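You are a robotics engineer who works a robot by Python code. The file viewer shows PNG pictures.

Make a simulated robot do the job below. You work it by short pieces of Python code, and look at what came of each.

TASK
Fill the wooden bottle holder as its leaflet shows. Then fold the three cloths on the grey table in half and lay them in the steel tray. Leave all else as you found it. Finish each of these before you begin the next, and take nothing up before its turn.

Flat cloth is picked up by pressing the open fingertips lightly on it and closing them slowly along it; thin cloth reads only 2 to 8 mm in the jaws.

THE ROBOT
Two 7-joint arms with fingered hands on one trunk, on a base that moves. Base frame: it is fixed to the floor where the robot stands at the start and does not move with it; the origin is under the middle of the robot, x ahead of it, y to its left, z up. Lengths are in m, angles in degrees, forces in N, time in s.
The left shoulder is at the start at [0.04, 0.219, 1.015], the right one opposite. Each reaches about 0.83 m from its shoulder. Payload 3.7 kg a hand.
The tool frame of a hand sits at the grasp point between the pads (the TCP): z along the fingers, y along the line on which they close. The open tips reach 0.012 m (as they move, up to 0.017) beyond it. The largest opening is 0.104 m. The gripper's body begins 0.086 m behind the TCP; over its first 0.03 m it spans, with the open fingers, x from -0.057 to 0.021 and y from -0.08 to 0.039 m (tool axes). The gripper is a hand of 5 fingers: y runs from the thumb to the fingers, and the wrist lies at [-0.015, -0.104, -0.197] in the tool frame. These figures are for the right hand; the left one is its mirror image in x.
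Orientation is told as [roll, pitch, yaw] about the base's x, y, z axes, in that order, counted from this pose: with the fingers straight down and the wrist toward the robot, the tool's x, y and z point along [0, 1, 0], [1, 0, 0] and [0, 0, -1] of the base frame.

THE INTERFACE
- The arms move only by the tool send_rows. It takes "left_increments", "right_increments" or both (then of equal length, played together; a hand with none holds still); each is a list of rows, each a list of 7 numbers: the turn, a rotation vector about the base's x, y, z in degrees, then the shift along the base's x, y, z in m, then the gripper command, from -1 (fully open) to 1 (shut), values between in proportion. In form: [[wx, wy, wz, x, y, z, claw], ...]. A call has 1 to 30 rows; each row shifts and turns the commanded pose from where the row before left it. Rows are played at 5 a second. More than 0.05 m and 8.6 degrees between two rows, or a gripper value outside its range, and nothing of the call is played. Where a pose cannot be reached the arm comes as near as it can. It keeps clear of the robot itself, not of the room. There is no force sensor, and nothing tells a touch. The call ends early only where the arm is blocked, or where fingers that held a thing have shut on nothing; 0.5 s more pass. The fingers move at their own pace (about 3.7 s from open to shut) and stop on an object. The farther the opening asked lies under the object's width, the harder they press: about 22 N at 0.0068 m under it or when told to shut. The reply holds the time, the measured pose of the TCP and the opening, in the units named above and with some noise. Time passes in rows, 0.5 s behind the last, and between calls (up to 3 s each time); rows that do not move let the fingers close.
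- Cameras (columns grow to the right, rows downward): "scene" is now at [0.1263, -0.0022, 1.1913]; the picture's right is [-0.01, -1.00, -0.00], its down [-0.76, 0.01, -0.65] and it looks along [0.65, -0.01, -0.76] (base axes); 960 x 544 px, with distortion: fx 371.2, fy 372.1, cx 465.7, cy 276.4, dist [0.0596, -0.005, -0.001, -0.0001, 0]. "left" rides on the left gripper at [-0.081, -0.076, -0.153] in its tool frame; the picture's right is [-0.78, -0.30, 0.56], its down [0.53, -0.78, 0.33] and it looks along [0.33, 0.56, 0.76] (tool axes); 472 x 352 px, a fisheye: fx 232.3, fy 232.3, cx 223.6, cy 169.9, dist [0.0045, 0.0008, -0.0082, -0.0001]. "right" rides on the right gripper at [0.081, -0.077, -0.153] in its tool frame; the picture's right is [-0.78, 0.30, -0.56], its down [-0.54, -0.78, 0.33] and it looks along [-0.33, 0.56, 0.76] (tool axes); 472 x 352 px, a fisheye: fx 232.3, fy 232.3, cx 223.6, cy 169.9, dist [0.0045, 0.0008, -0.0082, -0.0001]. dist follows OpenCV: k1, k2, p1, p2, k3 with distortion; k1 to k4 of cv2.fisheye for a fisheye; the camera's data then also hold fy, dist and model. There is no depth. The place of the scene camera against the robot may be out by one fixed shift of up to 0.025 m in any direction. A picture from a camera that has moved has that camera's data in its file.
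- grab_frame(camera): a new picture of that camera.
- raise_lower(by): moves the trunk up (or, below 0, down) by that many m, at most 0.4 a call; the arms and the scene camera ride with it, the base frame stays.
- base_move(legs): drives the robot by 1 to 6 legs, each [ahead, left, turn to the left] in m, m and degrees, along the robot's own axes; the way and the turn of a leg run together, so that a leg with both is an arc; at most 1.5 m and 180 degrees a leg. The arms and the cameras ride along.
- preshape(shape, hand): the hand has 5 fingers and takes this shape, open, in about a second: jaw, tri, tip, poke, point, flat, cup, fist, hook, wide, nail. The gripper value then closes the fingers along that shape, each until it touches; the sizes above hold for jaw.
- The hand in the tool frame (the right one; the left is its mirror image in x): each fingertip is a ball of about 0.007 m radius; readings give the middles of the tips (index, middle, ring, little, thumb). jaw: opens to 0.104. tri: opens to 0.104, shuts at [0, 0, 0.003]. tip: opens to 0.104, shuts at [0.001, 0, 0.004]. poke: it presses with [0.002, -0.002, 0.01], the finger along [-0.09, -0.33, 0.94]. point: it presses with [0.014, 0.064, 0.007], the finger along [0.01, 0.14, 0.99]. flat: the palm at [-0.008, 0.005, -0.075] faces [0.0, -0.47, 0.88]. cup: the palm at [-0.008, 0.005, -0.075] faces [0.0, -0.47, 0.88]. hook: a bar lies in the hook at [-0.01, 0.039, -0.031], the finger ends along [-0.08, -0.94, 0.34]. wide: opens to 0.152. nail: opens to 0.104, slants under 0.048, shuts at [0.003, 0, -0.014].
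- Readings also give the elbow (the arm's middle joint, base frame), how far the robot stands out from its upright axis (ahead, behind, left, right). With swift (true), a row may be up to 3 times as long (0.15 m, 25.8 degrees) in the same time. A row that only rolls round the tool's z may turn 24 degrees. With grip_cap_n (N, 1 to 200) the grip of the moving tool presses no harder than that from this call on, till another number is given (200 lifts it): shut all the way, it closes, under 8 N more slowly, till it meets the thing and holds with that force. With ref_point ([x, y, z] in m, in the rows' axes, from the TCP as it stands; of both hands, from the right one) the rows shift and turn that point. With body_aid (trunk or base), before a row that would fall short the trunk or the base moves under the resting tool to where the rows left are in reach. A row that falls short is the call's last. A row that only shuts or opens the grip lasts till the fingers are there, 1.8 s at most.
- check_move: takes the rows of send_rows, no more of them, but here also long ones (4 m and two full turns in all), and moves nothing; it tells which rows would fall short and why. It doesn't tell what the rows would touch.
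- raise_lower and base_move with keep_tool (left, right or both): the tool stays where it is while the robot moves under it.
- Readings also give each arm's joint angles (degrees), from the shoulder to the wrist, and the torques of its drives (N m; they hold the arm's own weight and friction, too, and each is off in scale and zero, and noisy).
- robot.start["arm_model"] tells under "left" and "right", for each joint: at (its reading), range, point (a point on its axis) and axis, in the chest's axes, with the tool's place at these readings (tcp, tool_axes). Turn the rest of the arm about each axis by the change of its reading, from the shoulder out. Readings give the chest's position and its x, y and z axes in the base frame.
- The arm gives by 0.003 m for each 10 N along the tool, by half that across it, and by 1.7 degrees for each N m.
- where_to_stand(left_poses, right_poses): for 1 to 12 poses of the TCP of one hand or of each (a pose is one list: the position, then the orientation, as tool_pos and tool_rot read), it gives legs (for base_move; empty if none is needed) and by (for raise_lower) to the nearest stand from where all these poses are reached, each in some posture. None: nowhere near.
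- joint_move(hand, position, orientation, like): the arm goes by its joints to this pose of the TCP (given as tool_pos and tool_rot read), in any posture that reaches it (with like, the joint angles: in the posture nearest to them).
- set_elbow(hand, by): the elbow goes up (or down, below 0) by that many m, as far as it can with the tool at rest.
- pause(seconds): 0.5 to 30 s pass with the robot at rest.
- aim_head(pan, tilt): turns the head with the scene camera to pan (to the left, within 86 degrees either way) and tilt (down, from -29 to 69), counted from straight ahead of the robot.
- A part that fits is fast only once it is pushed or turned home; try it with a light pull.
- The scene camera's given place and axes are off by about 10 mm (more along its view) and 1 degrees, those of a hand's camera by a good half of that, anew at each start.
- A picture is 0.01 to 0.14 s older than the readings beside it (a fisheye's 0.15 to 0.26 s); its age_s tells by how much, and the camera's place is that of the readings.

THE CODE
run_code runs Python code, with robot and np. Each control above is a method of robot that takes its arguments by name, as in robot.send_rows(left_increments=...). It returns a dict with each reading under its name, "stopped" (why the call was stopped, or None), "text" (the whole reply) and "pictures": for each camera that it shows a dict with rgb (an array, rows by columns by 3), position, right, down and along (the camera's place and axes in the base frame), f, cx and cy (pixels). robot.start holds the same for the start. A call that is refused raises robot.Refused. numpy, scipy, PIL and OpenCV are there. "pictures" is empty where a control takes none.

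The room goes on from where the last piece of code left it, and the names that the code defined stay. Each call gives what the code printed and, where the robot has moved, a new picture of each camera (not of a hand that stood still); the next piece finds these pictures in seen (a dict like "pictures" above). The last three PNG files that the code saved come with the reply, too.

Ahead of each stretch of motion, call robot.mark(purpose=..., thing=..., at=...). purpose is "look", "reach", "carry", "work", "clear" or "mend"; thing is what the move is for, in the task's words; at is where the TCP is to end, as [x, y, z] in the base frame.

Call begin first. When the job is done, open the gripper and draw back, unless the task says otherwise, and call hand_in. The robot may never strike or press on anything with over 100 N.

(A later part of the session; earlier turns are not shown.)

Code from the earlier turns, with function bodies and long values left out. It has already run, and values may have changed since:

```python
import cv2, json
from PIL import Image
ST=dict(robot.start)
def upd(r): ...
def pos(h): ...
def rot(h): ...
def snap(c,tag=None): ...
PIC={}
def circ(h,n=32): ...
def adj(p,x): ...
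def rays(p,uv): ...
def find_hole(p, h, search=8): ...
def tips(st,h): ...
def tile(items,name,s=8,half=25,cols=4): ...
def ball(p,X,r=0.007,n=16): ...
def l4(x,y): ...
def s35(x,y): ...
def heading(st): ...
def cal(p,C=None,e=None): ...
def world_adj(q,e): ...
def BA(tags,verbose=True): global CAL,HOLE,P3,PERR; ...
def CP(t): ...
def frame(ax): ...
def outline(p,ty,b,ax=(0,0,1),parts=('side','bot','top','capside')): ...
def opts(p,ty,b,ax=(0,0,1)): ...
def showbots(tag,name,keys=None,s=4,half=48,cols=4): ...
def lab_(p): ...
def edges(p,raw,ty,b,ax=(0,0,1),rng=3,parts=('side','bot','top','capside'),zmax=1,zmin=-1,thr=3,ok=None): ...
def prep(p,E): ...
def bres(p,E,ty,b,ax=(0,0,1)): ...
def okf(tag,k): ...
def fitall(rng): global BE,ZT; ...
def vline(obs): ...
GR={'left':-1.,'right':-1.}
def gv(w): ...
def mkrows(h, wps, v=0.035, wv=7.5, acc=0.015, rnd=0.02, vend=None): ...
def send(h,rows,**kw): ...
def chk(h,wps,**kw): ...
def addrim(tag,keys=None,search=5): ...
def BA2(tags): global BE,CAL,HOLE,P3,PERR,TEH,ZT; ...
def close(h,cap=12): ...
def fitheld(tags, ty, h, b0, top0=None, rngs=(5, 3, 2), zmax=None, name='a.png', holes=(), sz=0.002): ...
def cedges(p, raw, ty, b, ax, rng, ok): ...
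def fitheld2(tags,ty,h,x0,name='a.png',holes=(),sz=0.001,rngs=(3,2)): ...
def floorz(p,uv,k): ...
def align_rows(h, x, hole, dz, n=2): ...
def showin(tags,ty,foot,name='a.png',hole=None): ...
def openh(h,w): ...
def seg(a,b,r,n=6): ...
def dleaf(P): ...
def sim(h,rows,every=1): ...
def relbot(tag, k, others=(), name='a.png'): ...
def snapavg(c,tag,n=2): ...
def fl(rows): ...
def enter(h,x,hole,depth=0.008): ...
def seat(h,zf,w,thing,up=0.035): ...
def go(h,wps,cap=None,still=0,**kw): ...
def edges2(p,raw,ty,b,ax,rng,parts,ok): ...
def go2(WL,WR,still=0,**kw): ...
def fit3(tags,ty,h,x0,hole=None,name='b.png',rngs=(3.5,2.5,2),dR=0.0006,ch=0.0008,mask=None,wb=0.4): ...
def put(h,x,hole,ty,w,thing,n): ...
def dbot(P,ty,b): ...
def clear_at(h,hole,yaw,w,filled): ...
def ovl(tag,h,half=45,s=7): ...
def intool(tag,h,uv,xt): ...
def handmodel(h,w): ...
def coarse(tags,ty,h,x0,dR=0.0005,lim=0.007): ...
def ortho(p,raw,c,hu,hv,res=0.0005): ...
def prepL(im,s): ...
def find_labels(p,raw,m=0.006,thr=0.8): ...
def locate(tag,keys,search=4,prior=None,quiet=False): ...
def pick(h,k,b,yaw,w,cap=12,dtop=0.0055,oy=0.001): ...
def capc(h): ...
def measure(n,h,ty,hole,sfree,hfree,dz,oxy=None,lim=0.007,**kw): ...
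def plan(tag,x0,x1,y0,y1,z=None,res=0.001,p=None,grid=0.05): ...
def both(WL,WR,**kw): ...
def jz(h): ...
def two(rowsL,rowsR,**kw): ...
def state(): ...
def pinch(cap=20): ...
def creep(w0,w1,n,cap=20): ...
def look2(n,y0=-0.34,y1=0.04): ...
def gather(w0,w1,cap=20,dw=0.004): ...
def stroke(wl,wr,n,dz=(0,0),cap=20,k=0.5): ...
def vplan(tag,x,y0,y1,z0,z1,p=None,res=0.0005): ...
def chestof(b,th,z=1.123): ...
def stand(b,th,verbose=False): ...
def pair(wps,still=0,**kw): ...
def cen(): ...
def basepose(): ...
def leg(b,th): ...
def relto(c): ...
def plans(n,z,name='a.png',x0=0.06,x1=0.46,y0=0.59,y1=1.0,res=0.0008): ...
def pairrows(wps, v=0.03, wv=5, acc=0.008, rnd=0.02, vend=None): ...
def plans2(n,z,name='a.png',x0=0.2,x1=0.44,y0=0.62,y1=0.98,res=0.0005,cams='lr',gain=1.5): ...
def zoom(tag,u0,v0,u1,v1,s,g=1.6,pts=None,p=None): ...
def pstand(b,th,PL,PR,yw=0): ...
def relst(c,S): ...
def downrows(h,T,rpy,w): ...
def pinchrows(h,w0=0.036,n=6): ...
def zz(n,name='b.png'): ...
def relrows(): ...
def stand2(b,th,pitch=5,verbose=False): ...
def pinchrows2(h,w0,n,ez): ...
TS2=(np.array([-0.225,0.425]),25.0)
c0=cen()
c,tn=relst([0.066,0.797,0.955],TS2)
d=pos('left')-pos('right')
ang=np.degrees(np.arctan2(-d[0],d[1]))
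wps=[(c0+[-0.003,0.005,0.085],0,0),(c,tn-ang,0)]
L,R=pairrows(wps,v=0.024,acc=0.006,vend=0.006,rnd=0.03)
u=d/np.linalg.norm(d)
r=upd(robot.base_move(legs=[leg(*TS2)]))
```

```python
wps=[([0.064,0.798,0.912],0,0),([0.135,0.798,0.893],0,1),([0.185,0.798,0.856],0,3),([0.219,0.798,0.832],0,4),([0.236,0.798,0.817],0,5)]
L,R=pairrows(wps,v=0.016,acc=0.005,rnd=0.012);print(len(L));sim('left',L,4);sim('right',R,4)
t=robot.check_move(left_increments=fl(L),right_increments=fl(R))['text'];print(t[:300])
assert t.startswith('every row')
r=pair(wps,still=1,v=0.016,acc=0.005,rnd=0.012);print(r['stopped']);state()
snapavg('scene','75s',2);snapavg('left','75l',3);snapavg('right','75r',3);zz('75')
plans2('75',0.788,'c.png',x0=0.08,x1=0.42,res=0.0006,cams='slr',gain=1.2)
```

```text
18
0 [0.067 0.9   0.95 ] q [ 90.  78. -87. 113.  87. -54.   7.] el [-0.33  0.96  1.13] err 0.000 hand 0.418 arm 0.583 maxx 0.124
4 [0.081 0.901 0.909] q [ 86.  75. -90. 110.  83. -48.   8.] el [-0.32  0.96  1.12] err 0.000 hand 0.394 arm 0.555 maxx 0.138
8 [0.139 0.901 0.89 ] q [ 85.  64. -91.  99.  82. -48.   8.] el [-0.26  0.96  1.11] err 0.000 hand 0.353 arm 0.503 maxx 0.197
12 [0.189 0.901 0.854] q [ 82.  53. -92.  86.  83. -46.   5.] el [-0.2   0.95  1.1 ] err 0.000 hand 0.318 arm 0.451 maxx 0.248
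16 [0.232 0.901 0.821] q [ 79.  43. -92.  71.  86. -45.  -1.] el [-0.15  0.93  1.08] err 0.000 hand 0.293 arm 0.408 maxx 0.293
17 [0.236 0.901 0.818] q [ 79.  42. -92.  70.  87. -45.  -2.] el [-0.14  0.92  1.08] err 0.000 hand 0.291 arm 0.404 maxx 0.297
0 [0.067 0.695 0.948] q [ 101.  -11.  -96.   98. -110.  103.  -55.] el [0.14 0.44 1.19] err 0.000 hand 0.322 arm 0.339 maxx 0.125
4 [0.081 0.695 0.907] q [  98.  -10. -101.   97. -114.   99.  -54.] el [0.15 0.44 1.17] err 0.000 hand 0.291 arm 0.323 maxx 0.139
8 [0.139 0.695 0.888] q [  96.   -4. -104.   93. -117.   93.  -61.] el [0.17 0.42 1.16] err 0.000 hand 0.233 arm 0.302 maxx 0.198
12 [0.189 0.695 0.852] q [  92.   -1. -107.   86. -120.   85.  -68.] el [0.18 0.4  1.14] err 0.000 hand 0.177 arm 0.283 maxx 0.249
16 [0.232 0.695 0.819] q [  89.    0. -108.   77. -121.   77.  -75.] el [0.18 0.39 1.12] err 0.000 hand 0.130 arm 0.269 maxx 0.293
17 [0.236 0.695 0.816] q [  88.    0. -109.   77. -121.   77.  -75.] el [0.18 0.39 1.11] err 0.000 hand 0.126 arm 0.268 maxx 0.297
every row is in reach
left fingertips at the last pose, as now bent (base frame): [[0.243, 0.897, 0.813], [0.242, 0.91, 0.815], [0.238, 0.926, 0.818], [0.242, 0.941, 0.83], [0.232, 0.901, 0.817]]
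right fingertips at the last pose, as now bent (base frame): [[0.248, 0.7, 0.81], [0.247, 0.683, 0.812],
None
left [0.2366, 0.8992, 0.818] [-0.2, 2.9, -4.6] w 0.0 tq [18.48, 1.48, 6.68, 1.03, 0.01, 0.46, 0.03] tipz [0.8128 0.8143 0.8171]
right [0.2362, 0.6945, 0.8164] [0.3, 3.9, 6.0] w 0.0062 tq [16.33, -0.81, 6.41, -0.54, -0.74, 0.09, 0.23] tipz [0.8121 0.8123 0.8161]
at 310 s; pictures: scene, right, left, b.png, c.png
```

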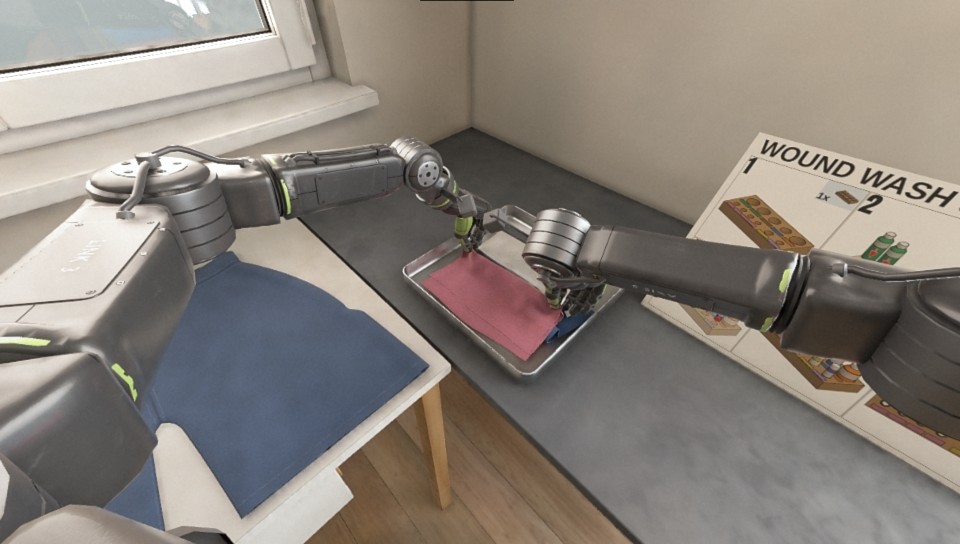

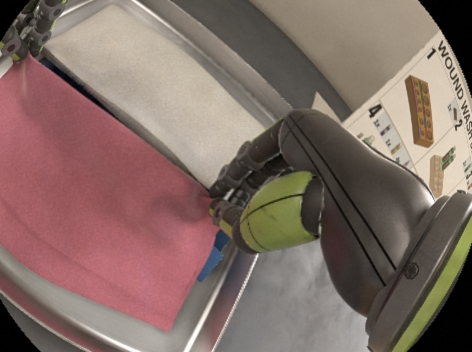

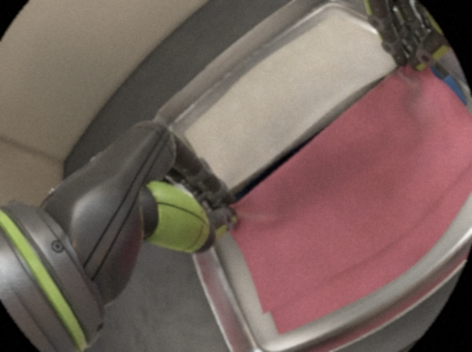

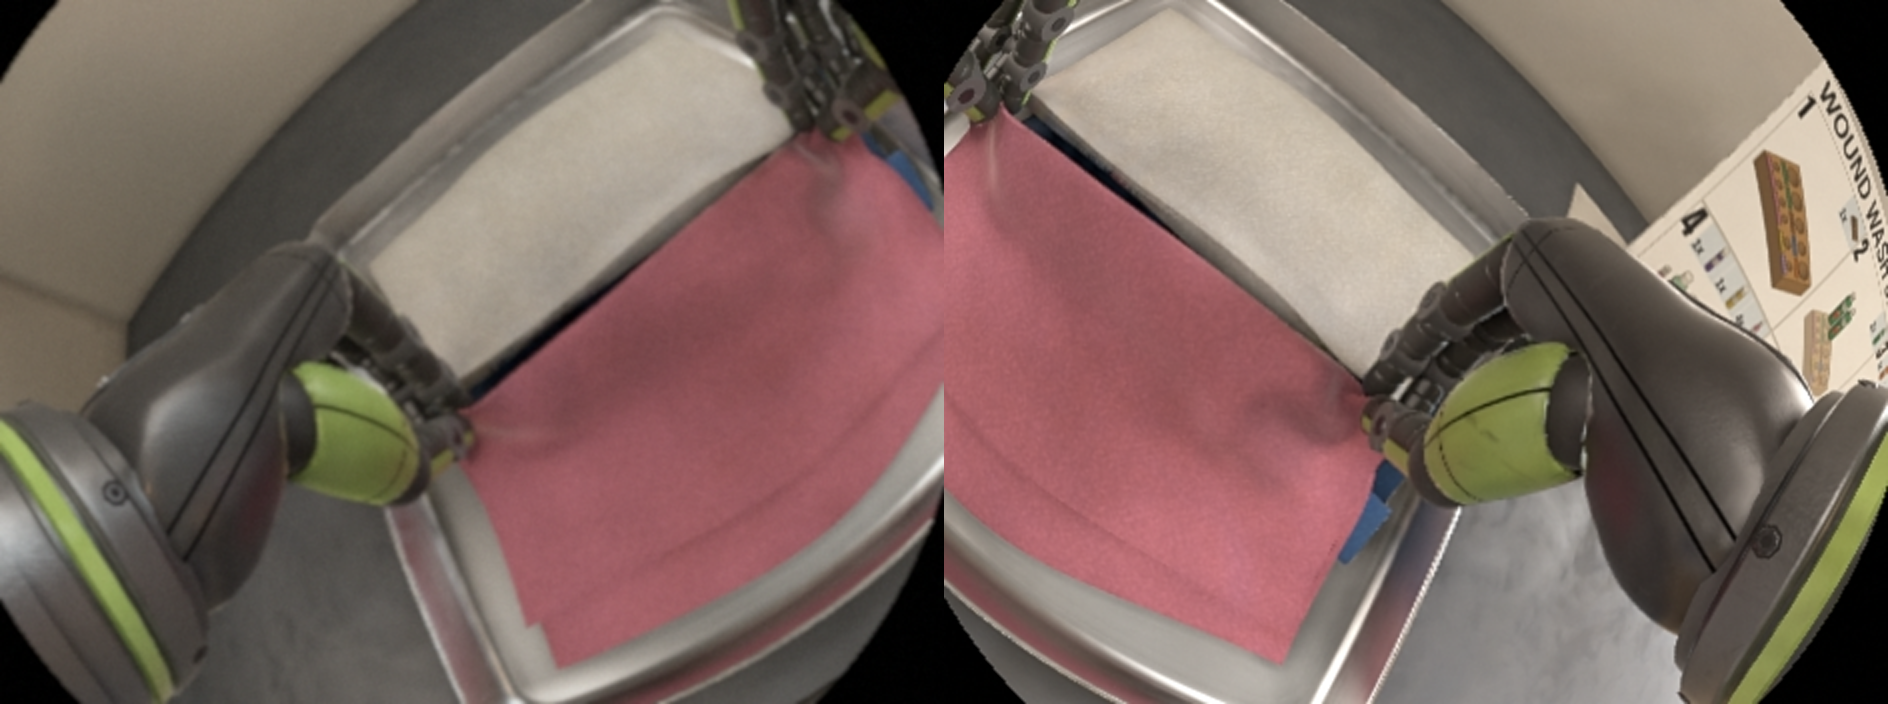

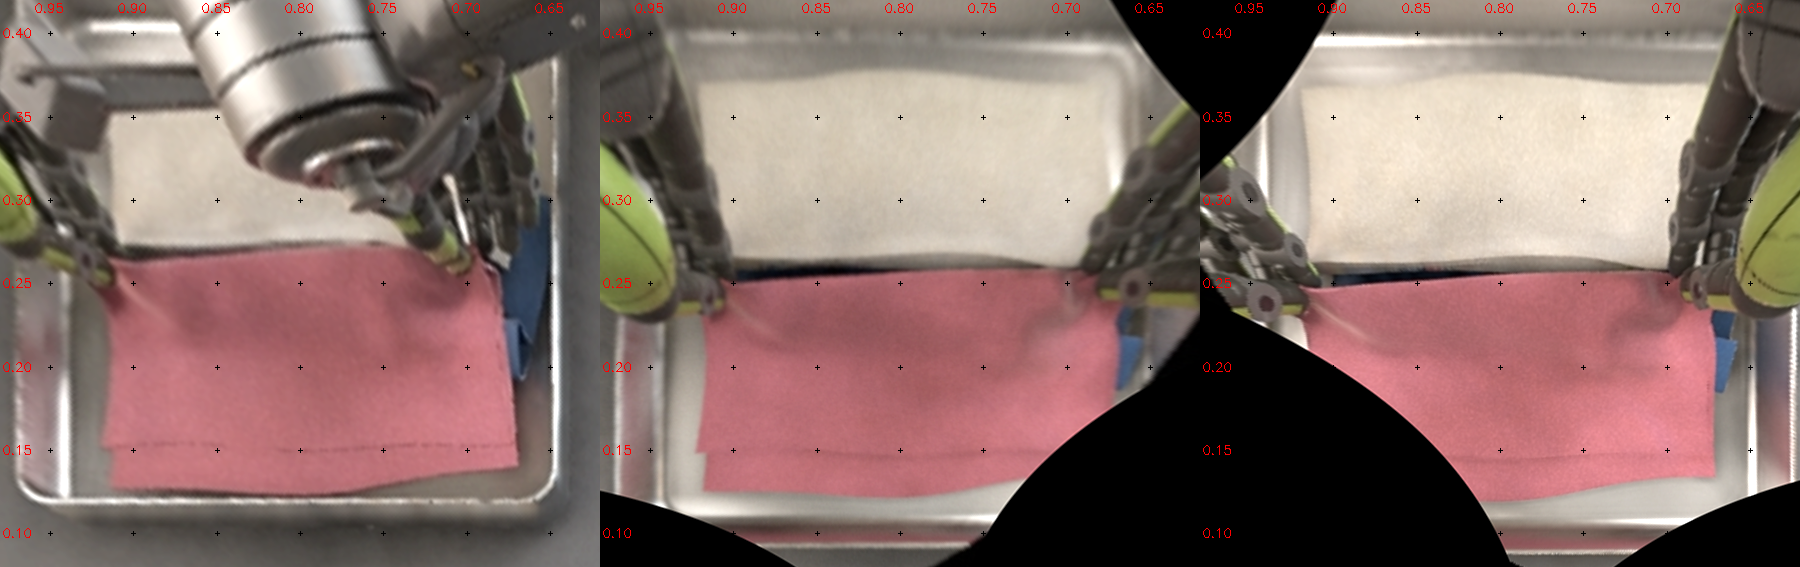

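```python
snapavg('scene','75s',5);snapavg('left','75l',5);snapavg('right','75r',5)
Image.fromarray(np.hstack([zoom('75s',520,290,610,370,9,g=1.7),zoom('75r',170,215,250,295,9,g=1.7)])).save('a.png')
def enh(im,lo=1,hi=99.5):
    g=im.astype(float).mean(2);g=cv2.GaussianBlur(g,(0,0),1.2);hp=g-cv2.GaussianBlur(g,(0,0),14);return np.clip(128+hp*14,0,255).astype(np.uint8)
ims=[]
for t in('66l','66r','75l','75r'):
    p=cal(PIC[t]) if t[-1]=='l' else cal(PIC[t],None,np.r_[0,0,.003,0,0,0])
    ims.append(enh(plan(t,0.24,0.42,0.63,0.96,0.787,0.0005,p=p,grid=None)))
Image.fromarray(np.vstack([np.hstack(ims[:2]),np.hstack(ims[2:])])).save('b.png')
```

```text
at 310 s; pictures: a.png, b.png
```

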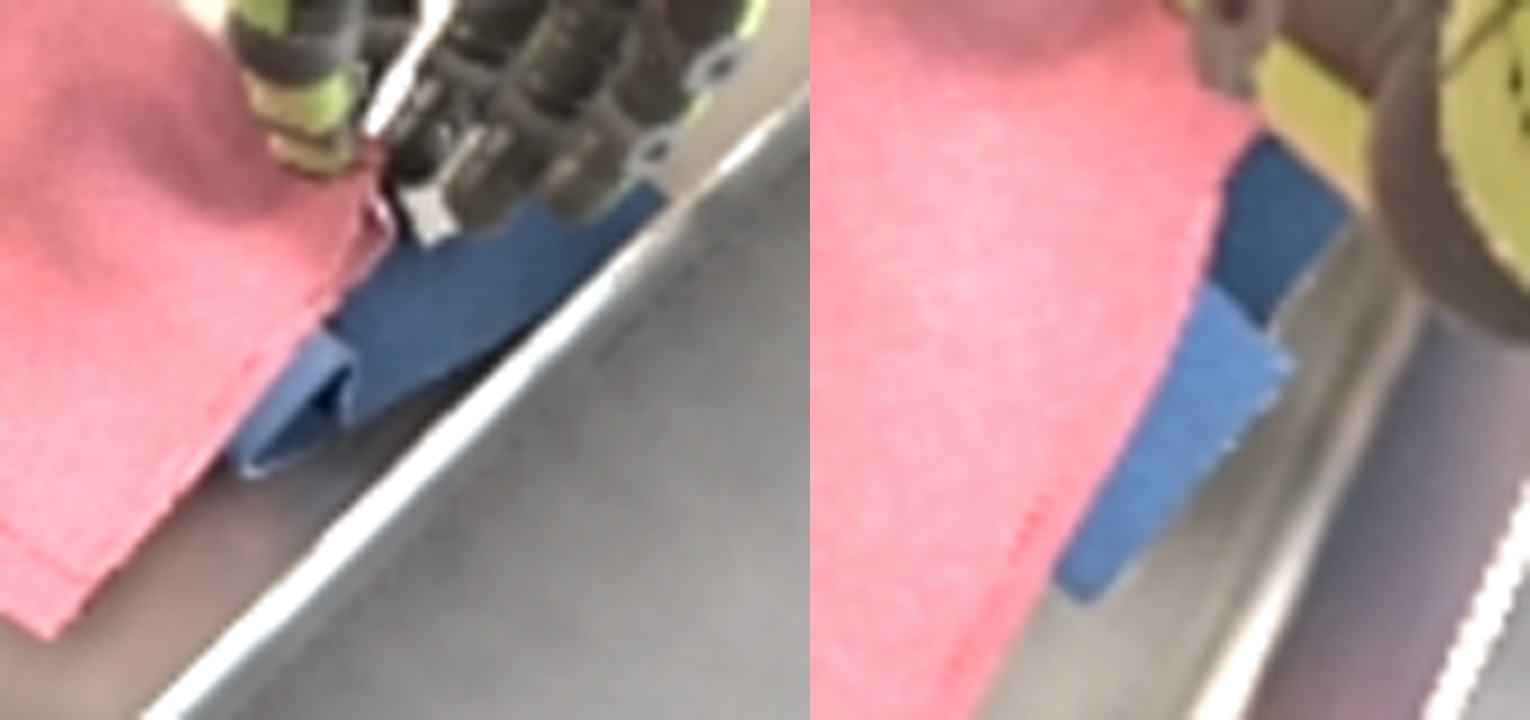

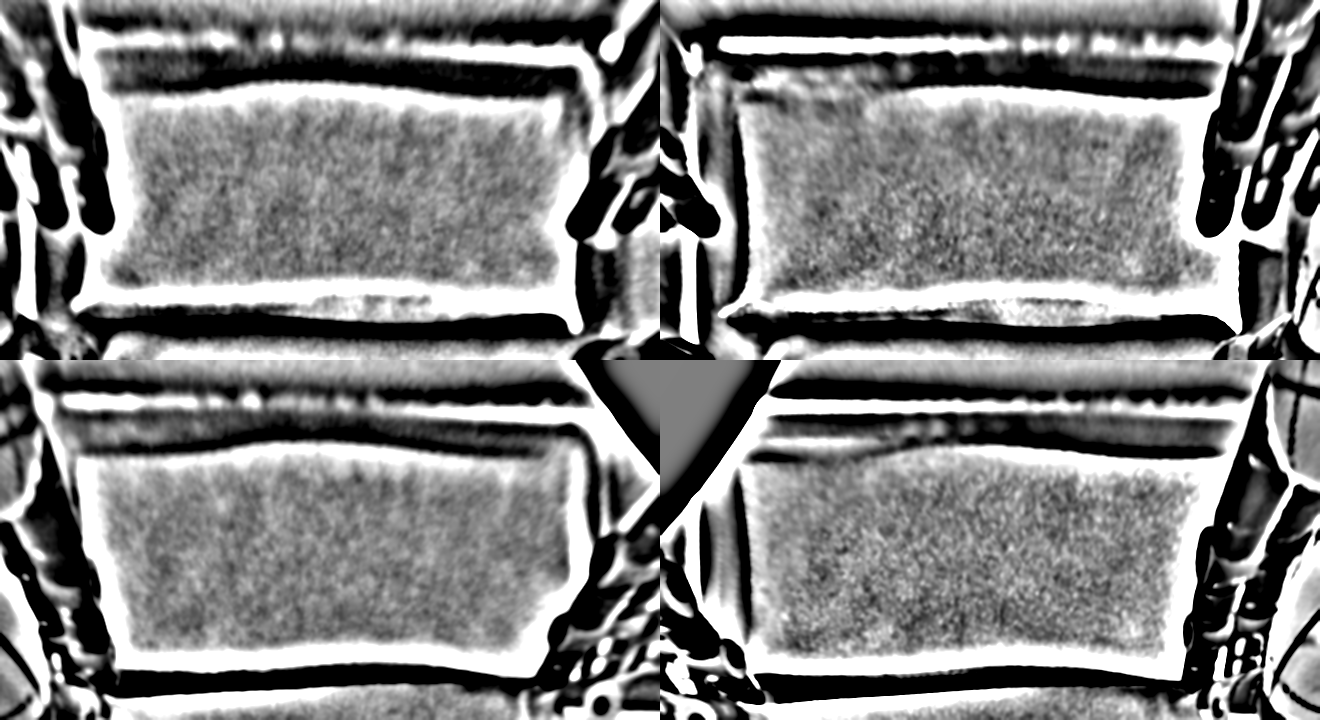

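```python
robot.mark(purpose='clear',thing='pink cloth',at=[0.255,0.797,0.84])
def relrows():
    ws=[0.012,0.017,0.022,0.027,0.032,0.036,0.036,0.036,0.036]
    dx=[.001,.002,.003,.003,.003,.003,.003,.002,0]
    dz=[0,0,0,.001,.003,.005,.007,.006,0]
    return [[0,0,0,x,0,z,gv(w)] for x,z,w in zip(dx,dz,ws)]
r=two(relrows(),relrows());print(r['stopped']);state()
snap('left');snap('right');snapavg('scene','76s',4);snapavg('left','76l',3);snapavg('right','76r',3);zz('76')
plans2('76',0.788,'c.png',x0=0.08,x1=0.42,res=0.0006,cams='slr',gain=1.2)
```

```text
None
left [0.2567, 0.8988, 0.8409] [-0.3, 2.9, -4.6] w 0.0335 tq [18.89, 0.78, 6.71, 0.67, 0.0, 0.42, -0.06] tipz [0.8359 0.8355 0.8387]
right [0.2561, 0.6941, 0.8384] [0.3, 3.9, 6.0] w 0.0335 tq [16.79, -0.84, 6.19, -0.99, -0.74, 0.02, 0.19] tipz [0.833  0.8331 0.8368]
at 313 s; pictures: scene, right, left, b.png, c.png
```

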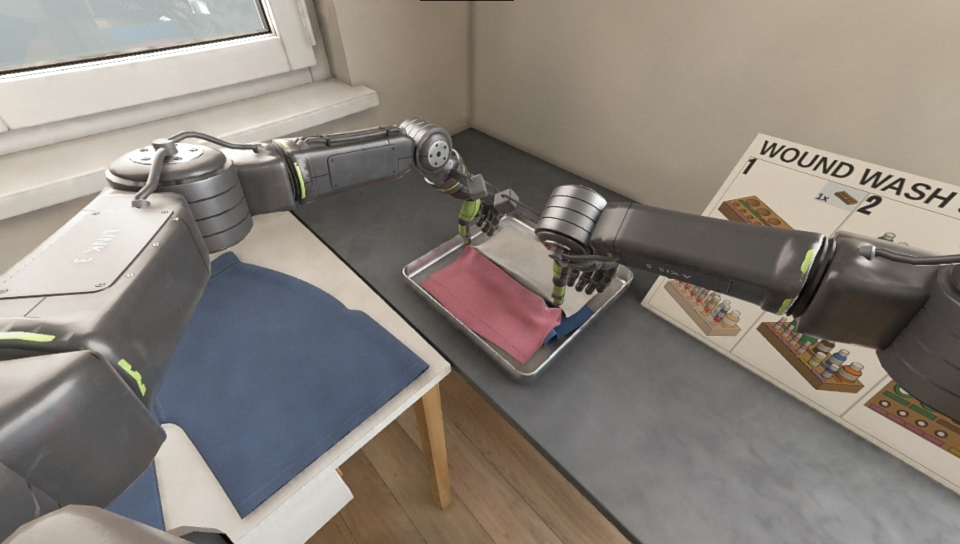

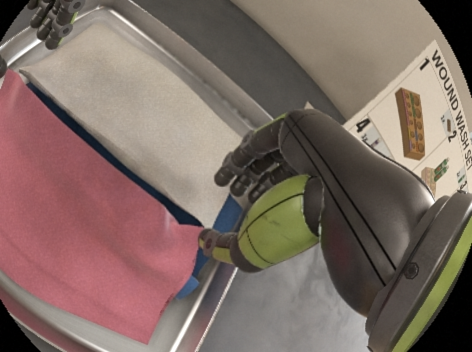

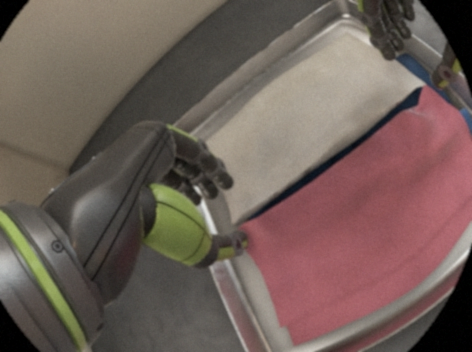

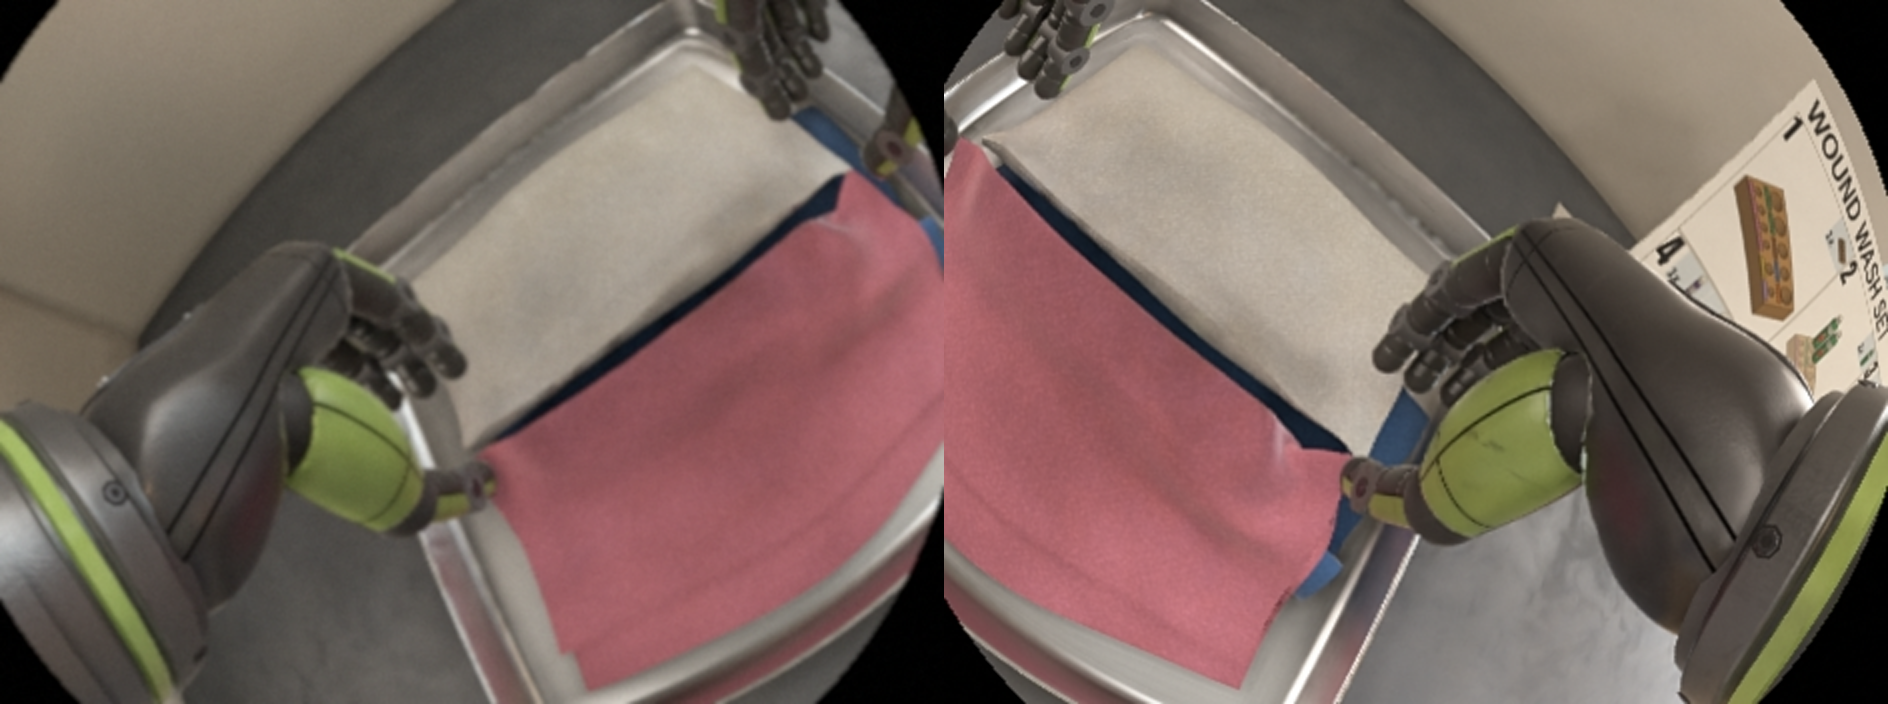

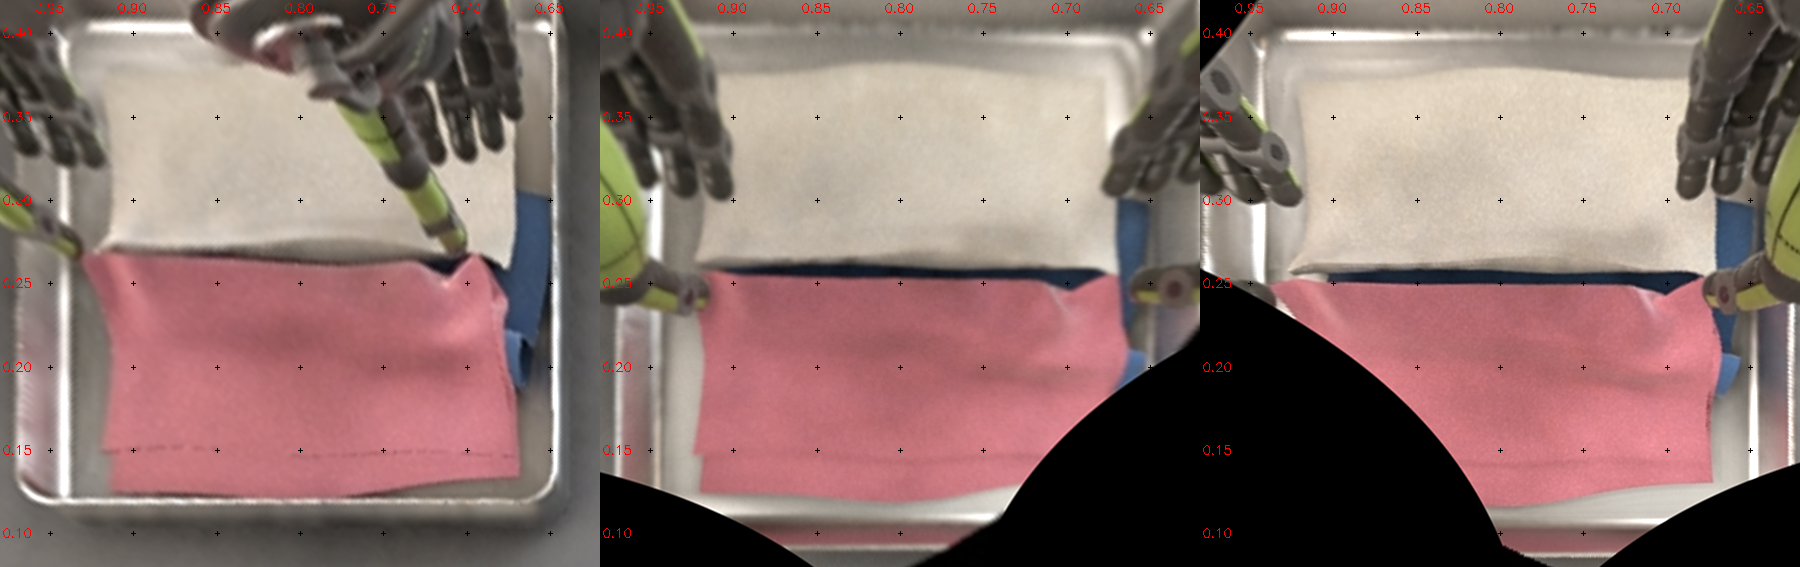

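```python
TL=np.array([0.168,0.842,0.7985])
WL=[([0.20,0.87,0.838],(0,5,-3),0.008),([0.169,0.843,0.818],(0,6,-2),0.004),(TL,(0,6,-2),0.004)]
WR=[([0.235,0.66,0.875],(0,1,6),0.04),([0.17,0.57,0.91],(0,-2,10),0.05)]
L=mkrows('left',WL,v=0.02,acc=0.008,vend=0.003,rnd=0.012);R=mkrows('right',WR,v=0.025,acc=0.012,vend=0.008)
n=max(len(L),len(R))+1;L+=[[0,0,0,0,0,0,L[-1][6]]]*(n-len(L));R+=[[0,0,0,0,0,0,R[-1][6]]]*(n-len(R))
print(n);print(np.cumsum(np.array(L)[:,3:6],0)+pos('left'));print(np.cumsum(np.array(R)[:,3:6],0)+pos('right'))
t=robot.check_move(left_increments=fl(L),right_increments=fl(R))['text'];print(t[:500])
```

```text
12
[[0.2505 0.8956 0.8406]
 [0.238  0.8893 0.8399]
 [0.2223 0.8813 0.8391]
 [0.2068 0.8733 0.8381]
 [0.1933 0.8641 0.8335]
 [0.1825 0.8548 0.8267]
 [0.1741 0.8474 0.8205]
 [0.1699 0.8437 0.8133]
 [0.1684 0.8424 0.8064]
 [0.1681 0.8421 0.8011]
 [0.168  0.842  0.7985]
 [0.168  0.842  0.7985]]
[[0.2518 0.6871 0.8459]
 [0.2431 0.6731 0.8609]
 [0.2329 0.6576 0.874 ]
 [0.2208 0.6403 0.8827]
 [0.2078 0.6224 0.8896]
 [0.1949 0.6044 0.8966]
 [0.1824 0.5872 0.9033]
 [0.1741 0.5757 0.9078]
 [0.17   0.57   0.91  ]
 [0.17   0.57   0.91  ]
 [0.17   0.57   0.91  ]
 [0.17   0.57   0.91  ]]
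every row is in reach
left fingertips at the last pose, as now bent (base frame): [[0.192, 0.836, 0.791], [0.192, 0.853, 0.791], [0.194, 0.87, 0.795], [0.197, 0.884, 0.807], [0.141, 0.844, 0.798]]
right fingertips at the last pose, as now bent (base frame): [[0.193, 0.58, 0.907], [0.196, 0.563, 0.907], [0.199, 0.547, 0.911], [0.204, 0.532, 0.923], [0.144, 0.565, 0.906]]
at 313 s; pictures: scene
```

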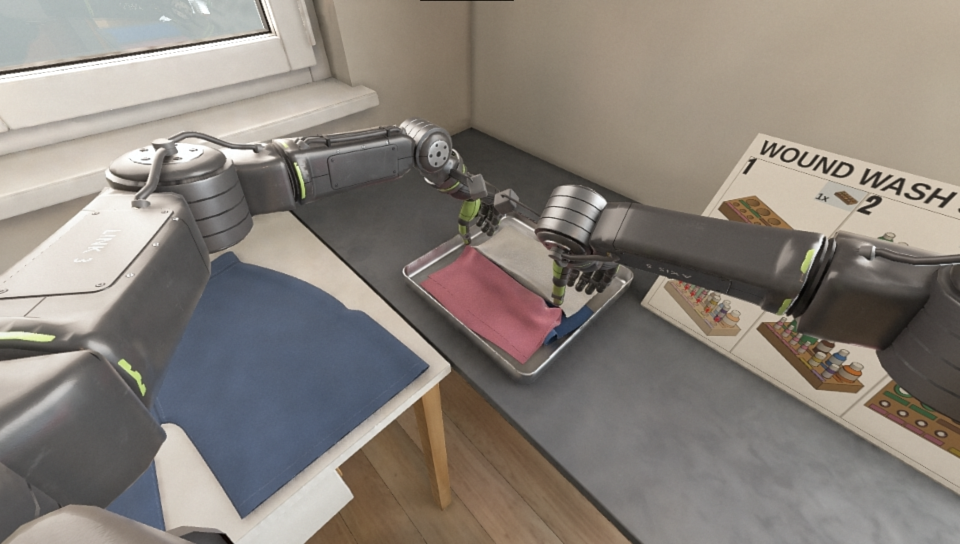

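```python
robot.mark(purpose='work',thing='pink cloth',at=[0.147,0.842,0.7985])
r=two(L,R);print(r['stopped']);state();print('lag',pos('left')-TL,tips(ST,'left').round(4).tolist())
snapavg('scene','77s',4);snapavg('left','77l',3);snapavg('right','77r',3);zz('77')
plans2('77',0.788,'c.png',x0=0.08,x1=0.32,res=0.0006,cams='slr',gain=1.3)
```

```text
None
left [0.1679, 0.8424, 0.7983] [-0.2, 6.1, -2.3] w 0.0049 tq [15.67, 1.07, 6.62, 0.81, -0.13, 0.38, 0.07] tipz [0.7929 0.7932 0.7964]
right [0.1694, 0.5698, 0.9098] [0.1, -1.6, 9.8] w 0.0483 tq [13.87, 0.21, 6.08, -0.87, -0.73, 0.23, 0.19] tipz [0.9066 0.907  0.9063]
lag [-0.0001  0.0004 -0.0002] [[0.1759, 0.8361, 0.7929], [0.1769, 0.8526, 0.7932], [0.1781, 0.8691, 0.7974], [0.1831, 0.8842, 0.809], [0.1587, 0.8428, 0.7964]]
at 315 s; pictures: scene, right, left, b.png, c.png
```

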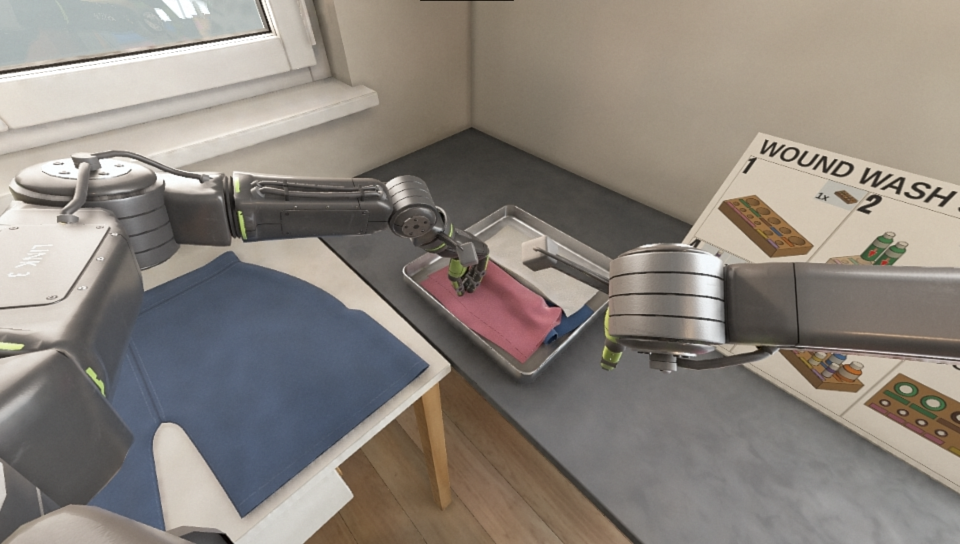

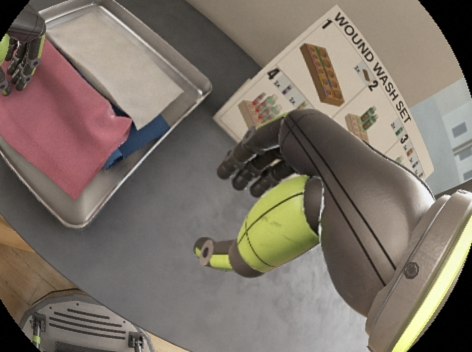

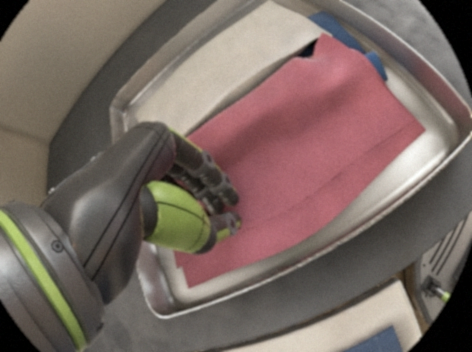

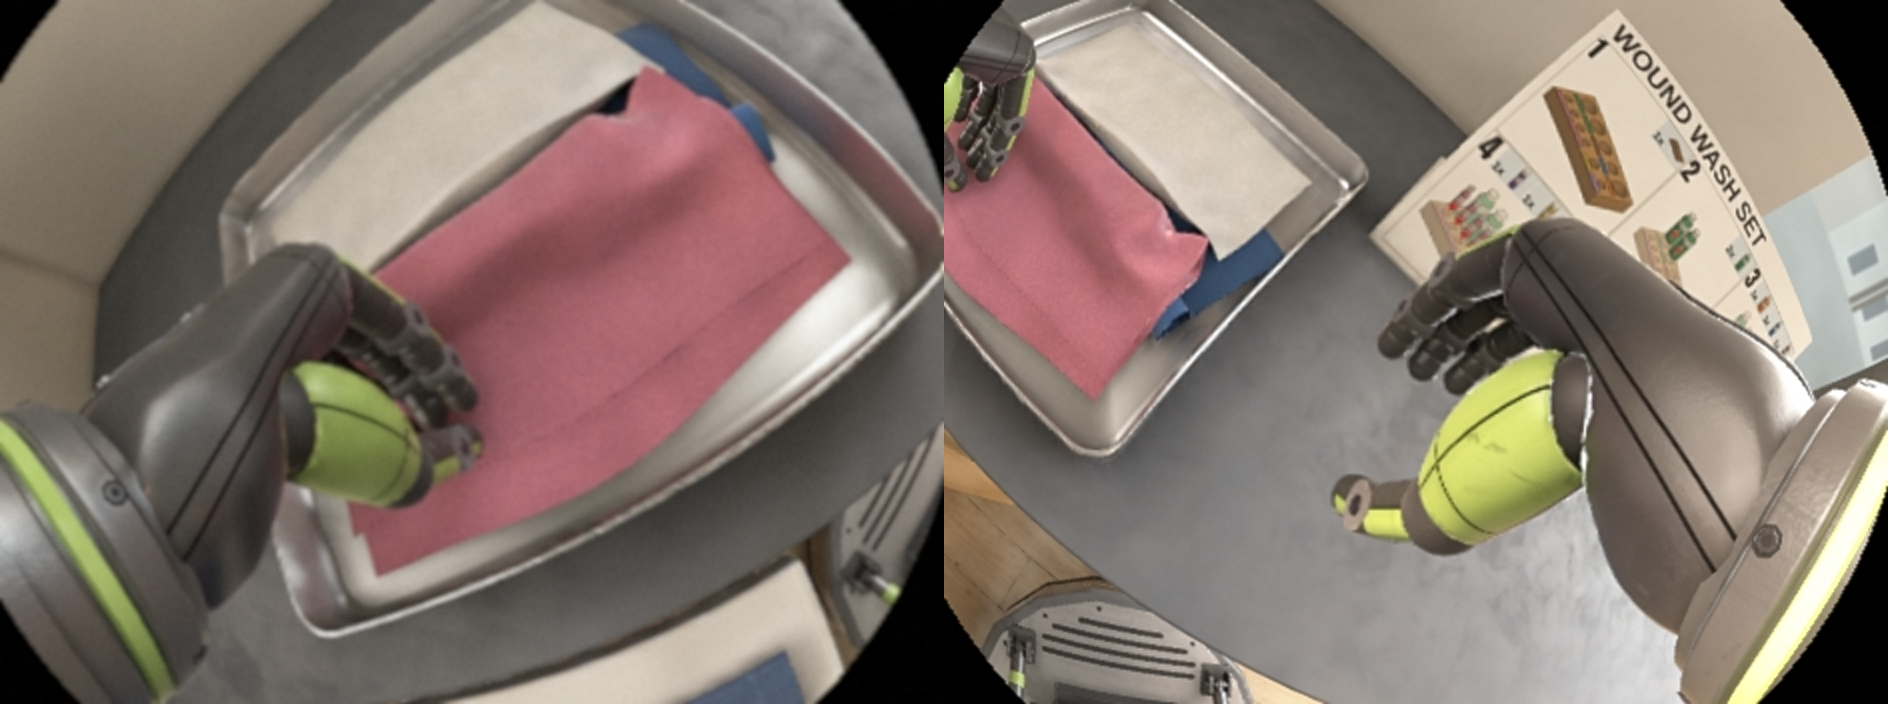

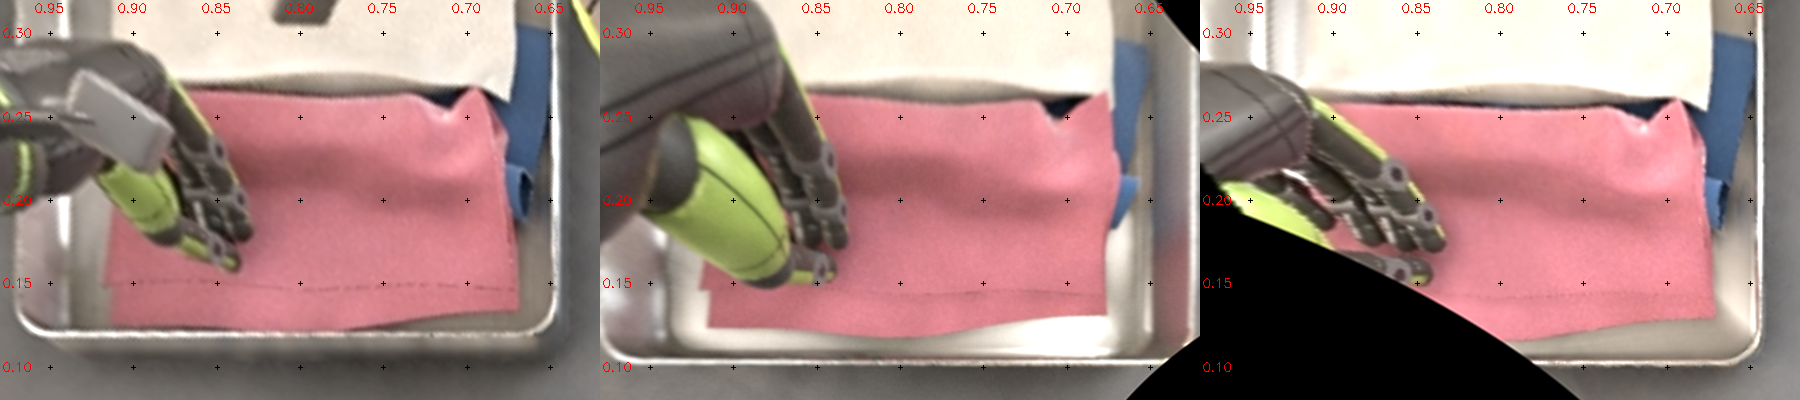

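```python
rows=[[0,0,0,0,0,-0.0025,GR['left']]]+[[0,0,0,-0.003,0,0,GR['left']]]*4+[[0,0,0,0,0,0,GR['left']]]
r=two(rows,[[0,0,0,0,0,0,GR['right']]]*len(rows));TL=TL+[-0.012,0,-0.0025];print(r['stopped']);state();print('lag',pos('left')-TL,tips(ST,'left').round(4).tolist())
snapavg('scene','78s',4);snapavg('left','78l',3);snapavg('right','78r',3)
plans2('78',0.788,'c.png',x0=0.08,x1=0.32,res=0.0006,cams='slr',gain=1.3)
```

```text
None
left [0.1563, 0.8421, 0.7976] [-0.2, 5.8, -2.2] w 0.0041 tq [12.05, 1.09, 5.18, 0.53, -0.01, 0.07, -0.12] tipz [0.7922 0.7926 0.7955]
right [0.1694, 0.5697, 0.9098] [0.1, -1.6, 9.8] w 0.0483 tq [13.57, 0.13, 6.24, -0.8, -0.8, 0.22, 0.24] tipz [0.9066 0.907  0.9063]
lag [0.0003 0.0001 0.0016] [[0.1638, 0.8359, 0.7922], [0.1653, 0.8523, 0.7926], [0.1665, 0.8688, 0.7968], [0.1714, 0.8839, 0.8083], [0.1455, 0.8425, 0.7955]]
at 317 s; pictures: scene, left, c.png
```

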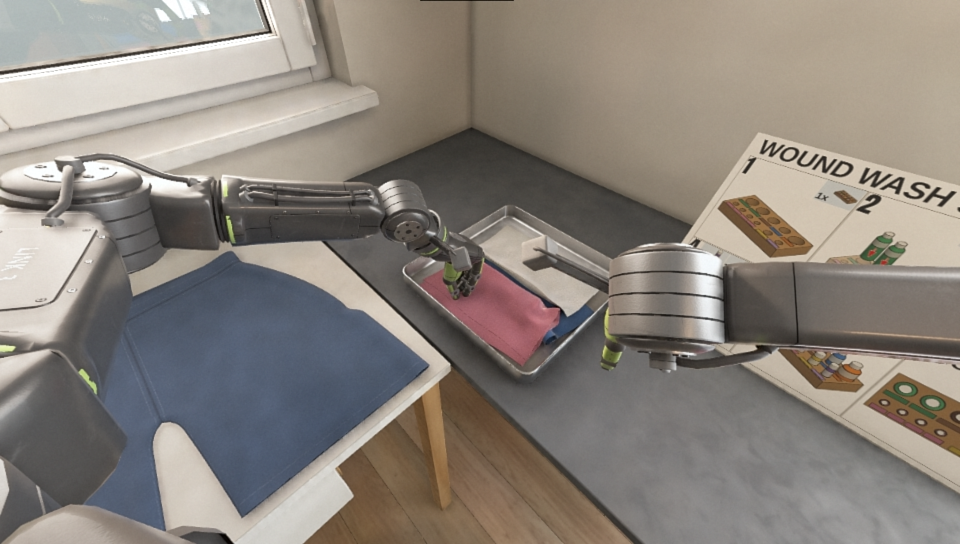

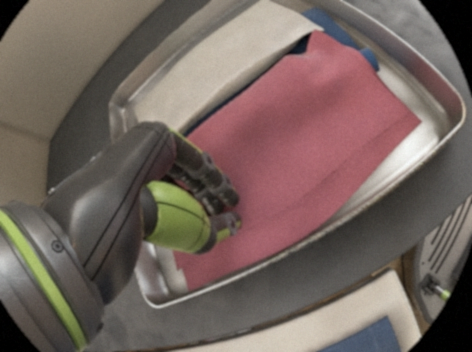

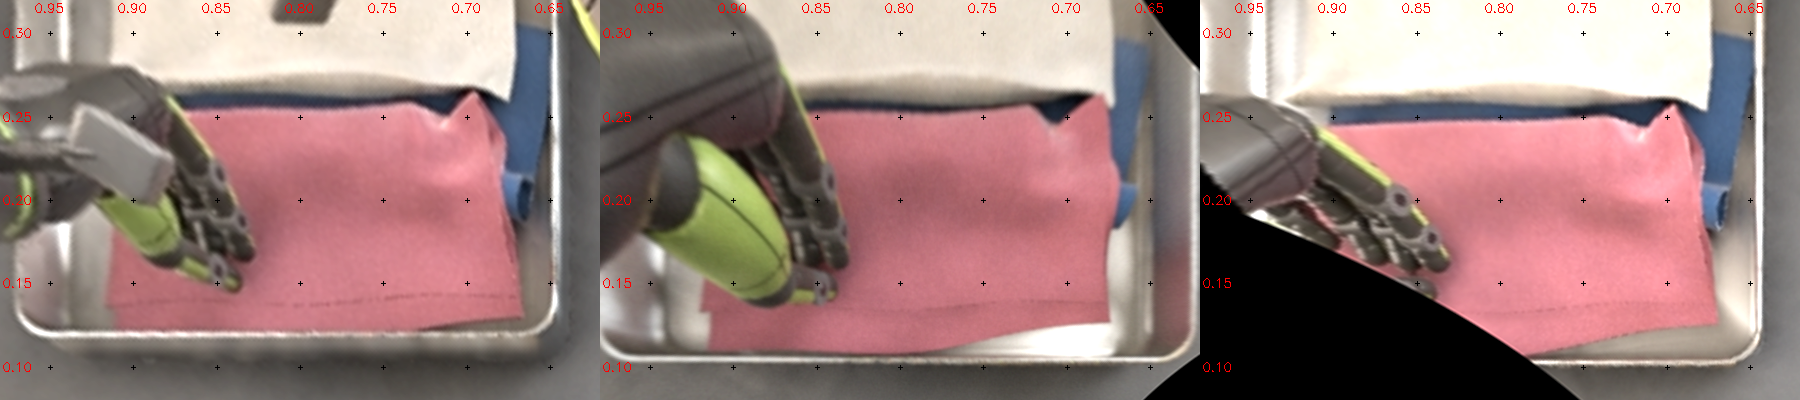

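```python
robot.mark(purpose='clear',thing='pink cloth',at=[0.09,0.80,0.95])
WL=[([0.157,0.842,0.835],(0,5,-2),0.004),([0.15,0.84,0.875],(0,2,0),0.06),([0.09,0.83,0.95],(0,-3,5),0.104)]
WR=[([0.15,0.42,0.95],(0,-3,12),0.104)]
L=mkrows('left',WL,v=0.022,acc=0.008,vend=0.006,rnd=0.012);R=mkrows('right',WR,v=0.02,acc=0.006,vend=0.005)
n=max(len(L),len(R));L+=[[0,0,0,0,0,0,-1]]*(n-len(L));R+=[[0,0,0,0,0,0,-1]]*(n-len(R))
L+=[[0,0,0,0,0,0,-1]];R+=[[0,0,0,0,0,0,-1]]
sim('left',L,4);sim('right',R,4)
t=robot.check_move(left_increments=fl(L),right_increments=fl(R))['text'];print(t[:100]);assert t.startswith('every row')
r=two(L,R);print(r['stopped']);state()
snap('left');snapavg('scene','79s',4);snapavg('left','79l',4);snapavg('right','79r',4);zz('79')
plans2('79',0.79,'c.png',x0=0.07,x1=0.44,y0=0.61,y1=0.99,res=0.0006,cams='sl',gain=1.3)
```

```text
0 [0.156 0.842 0.805] q [ 79.  53. -97.  97.  68. -46.  25.] el [-0.2   0.94  1.09] err 0.000 hand 0.274 arm 0.409 maxx 0.218
4 [0.147 0.84  0.878] q [ 86.  58. -94. 106.  68. -52.  31.] el [-0.23  0.95  1.11] err 0.000 hand 0.300 arm 0.451 maxx 0.206
8 [0.1   0.832 0.937] q [ 91.  68. -90. 121.  67. -58.  39.] el [-0.28  0.96  1.13] err 0.000 hand 0.350 arm 0.514 maxx 0.157
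11 [0.09 0.83 0.95] q [ 92.  70. -89. 124.  67. -59.  40.] el [-0.29  0.96  1.13] err 0.000 hand 0.361 arm 0.528 maxx 0.147
0 [0.169 0.564 0.911] q [  92.   21.  -97.  122. -126.  101.  -65.] el [0.22 0.28 1.14] err 0.000 hand 0.205 arm 0.249 maxx 0.227
4 [0.161 0.501 0.928] q [  94.   32.  -96.  135. -125.  103.  -65.] el [0.22 0.22 1.15] err 0.000 hand 0.220 arm 0.253 maxx 0.218
8 [0.152 0.434 0.946] q [ 124.   37. -120.  143. -113.   83.  -60.] el [0.18 0.18 1.27] err 0.012 hand 0.237 arm 0.346 maxx 0.209
11 [0.15 0.42 0.95] q [ 150.   19. -146.  143. -108.   52.  -52.] el [0.09 0.23 1.38] err 0.017 hand 0.240 arm 0.409 maxx 0.207
right hand would fall short: row 8, 9, 10, 11 (row 8: joint 4 at its end (1 is at the shoulder); sho
Traceback (most recent call last):
  File "code139", line 8, in <module>
    t=robot.check_move(left_increments=fl(L),right_increments=fl(R))['text'];print(t[:100]);assert t.startswith('every row')
                                                                                                   ~~~~~~~~~~~~^^^^^^^^^^^^^
AssertionError
at 317 s; pictures: scene
```

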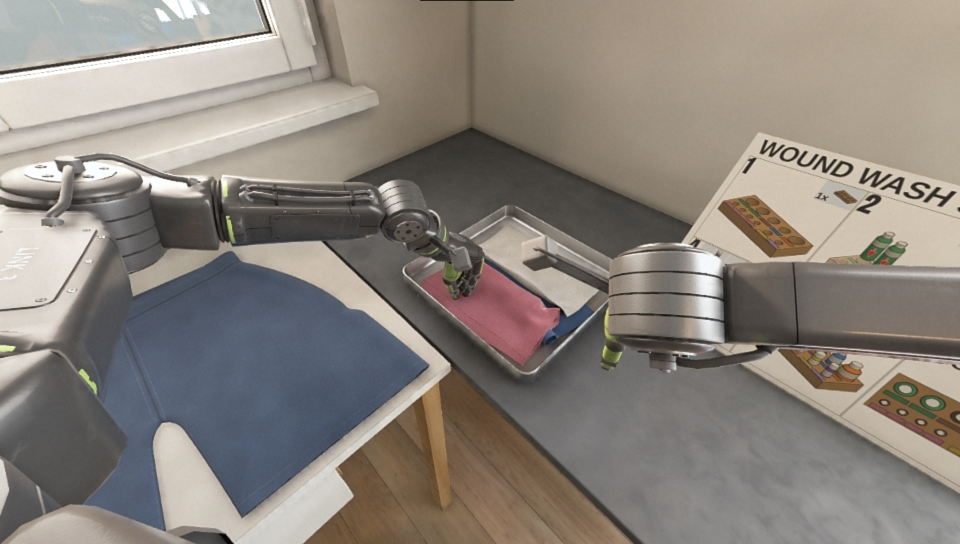

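```python
WR=[([0.165,0.54,0.945],(0,-3,10),0.104)]
L=mkrows('left',WL,v=0.022,acc=0.008,vend=0.006,rnd=0.012);R=mkrows('right',WR,v=0.007,acc=0.004,vend=0.003)
n=max(len(L),len(R))+1;L+=[[0,0,0,0,0,0,-1]]*(n-len(L));R+=[[0,0,0,0,0,0,-1]]*(n-len(R))
t=robot.check_move(left_increments=fl(L),right_increments=fl(R))['text'];print(t[:100]);assert t.startswith('every row')
r=two(L,R);print(r['stopped']);state()
snap('left');snapavg('scene','79s',4);snapavg('left','79l',4);snapavg('right','79r',4);zz('79')
plans2('79',0.79,'c.png',x0=0.07,x1=0.44,y0=0.61,y1=0.99,res=0.0006,cams='slr',gain=1.3)
Image.fromarray(zoom('79s',390,195,650,390,5,g=1.3)).save('a.png')
```

```text
every row is in reach
left fingertips at the last pose, as now bent (base frame): [[0.098, 0.825, 0.
None
left [0.0888, 0.831, 0.9479] [0.2, -2.5, 5.1] w 0.0967 tq [10.34, -0.05, 6.39, -0.33, -0.28, 0.4, -0.07] tipz [0.948  0.9465 0.9451]
right [0.1658, 0.5403, 0.9449] [0.1, -3.4, 10.3] w 0.0986 tq [12.9, -0.97, 5.95, -1.82, -0.71, 0.38, 0.25] tipz [0.9451 0.9452 0.9397]
at 321 s; pictures: scene, right, left, b.png, c.png, a.png
```

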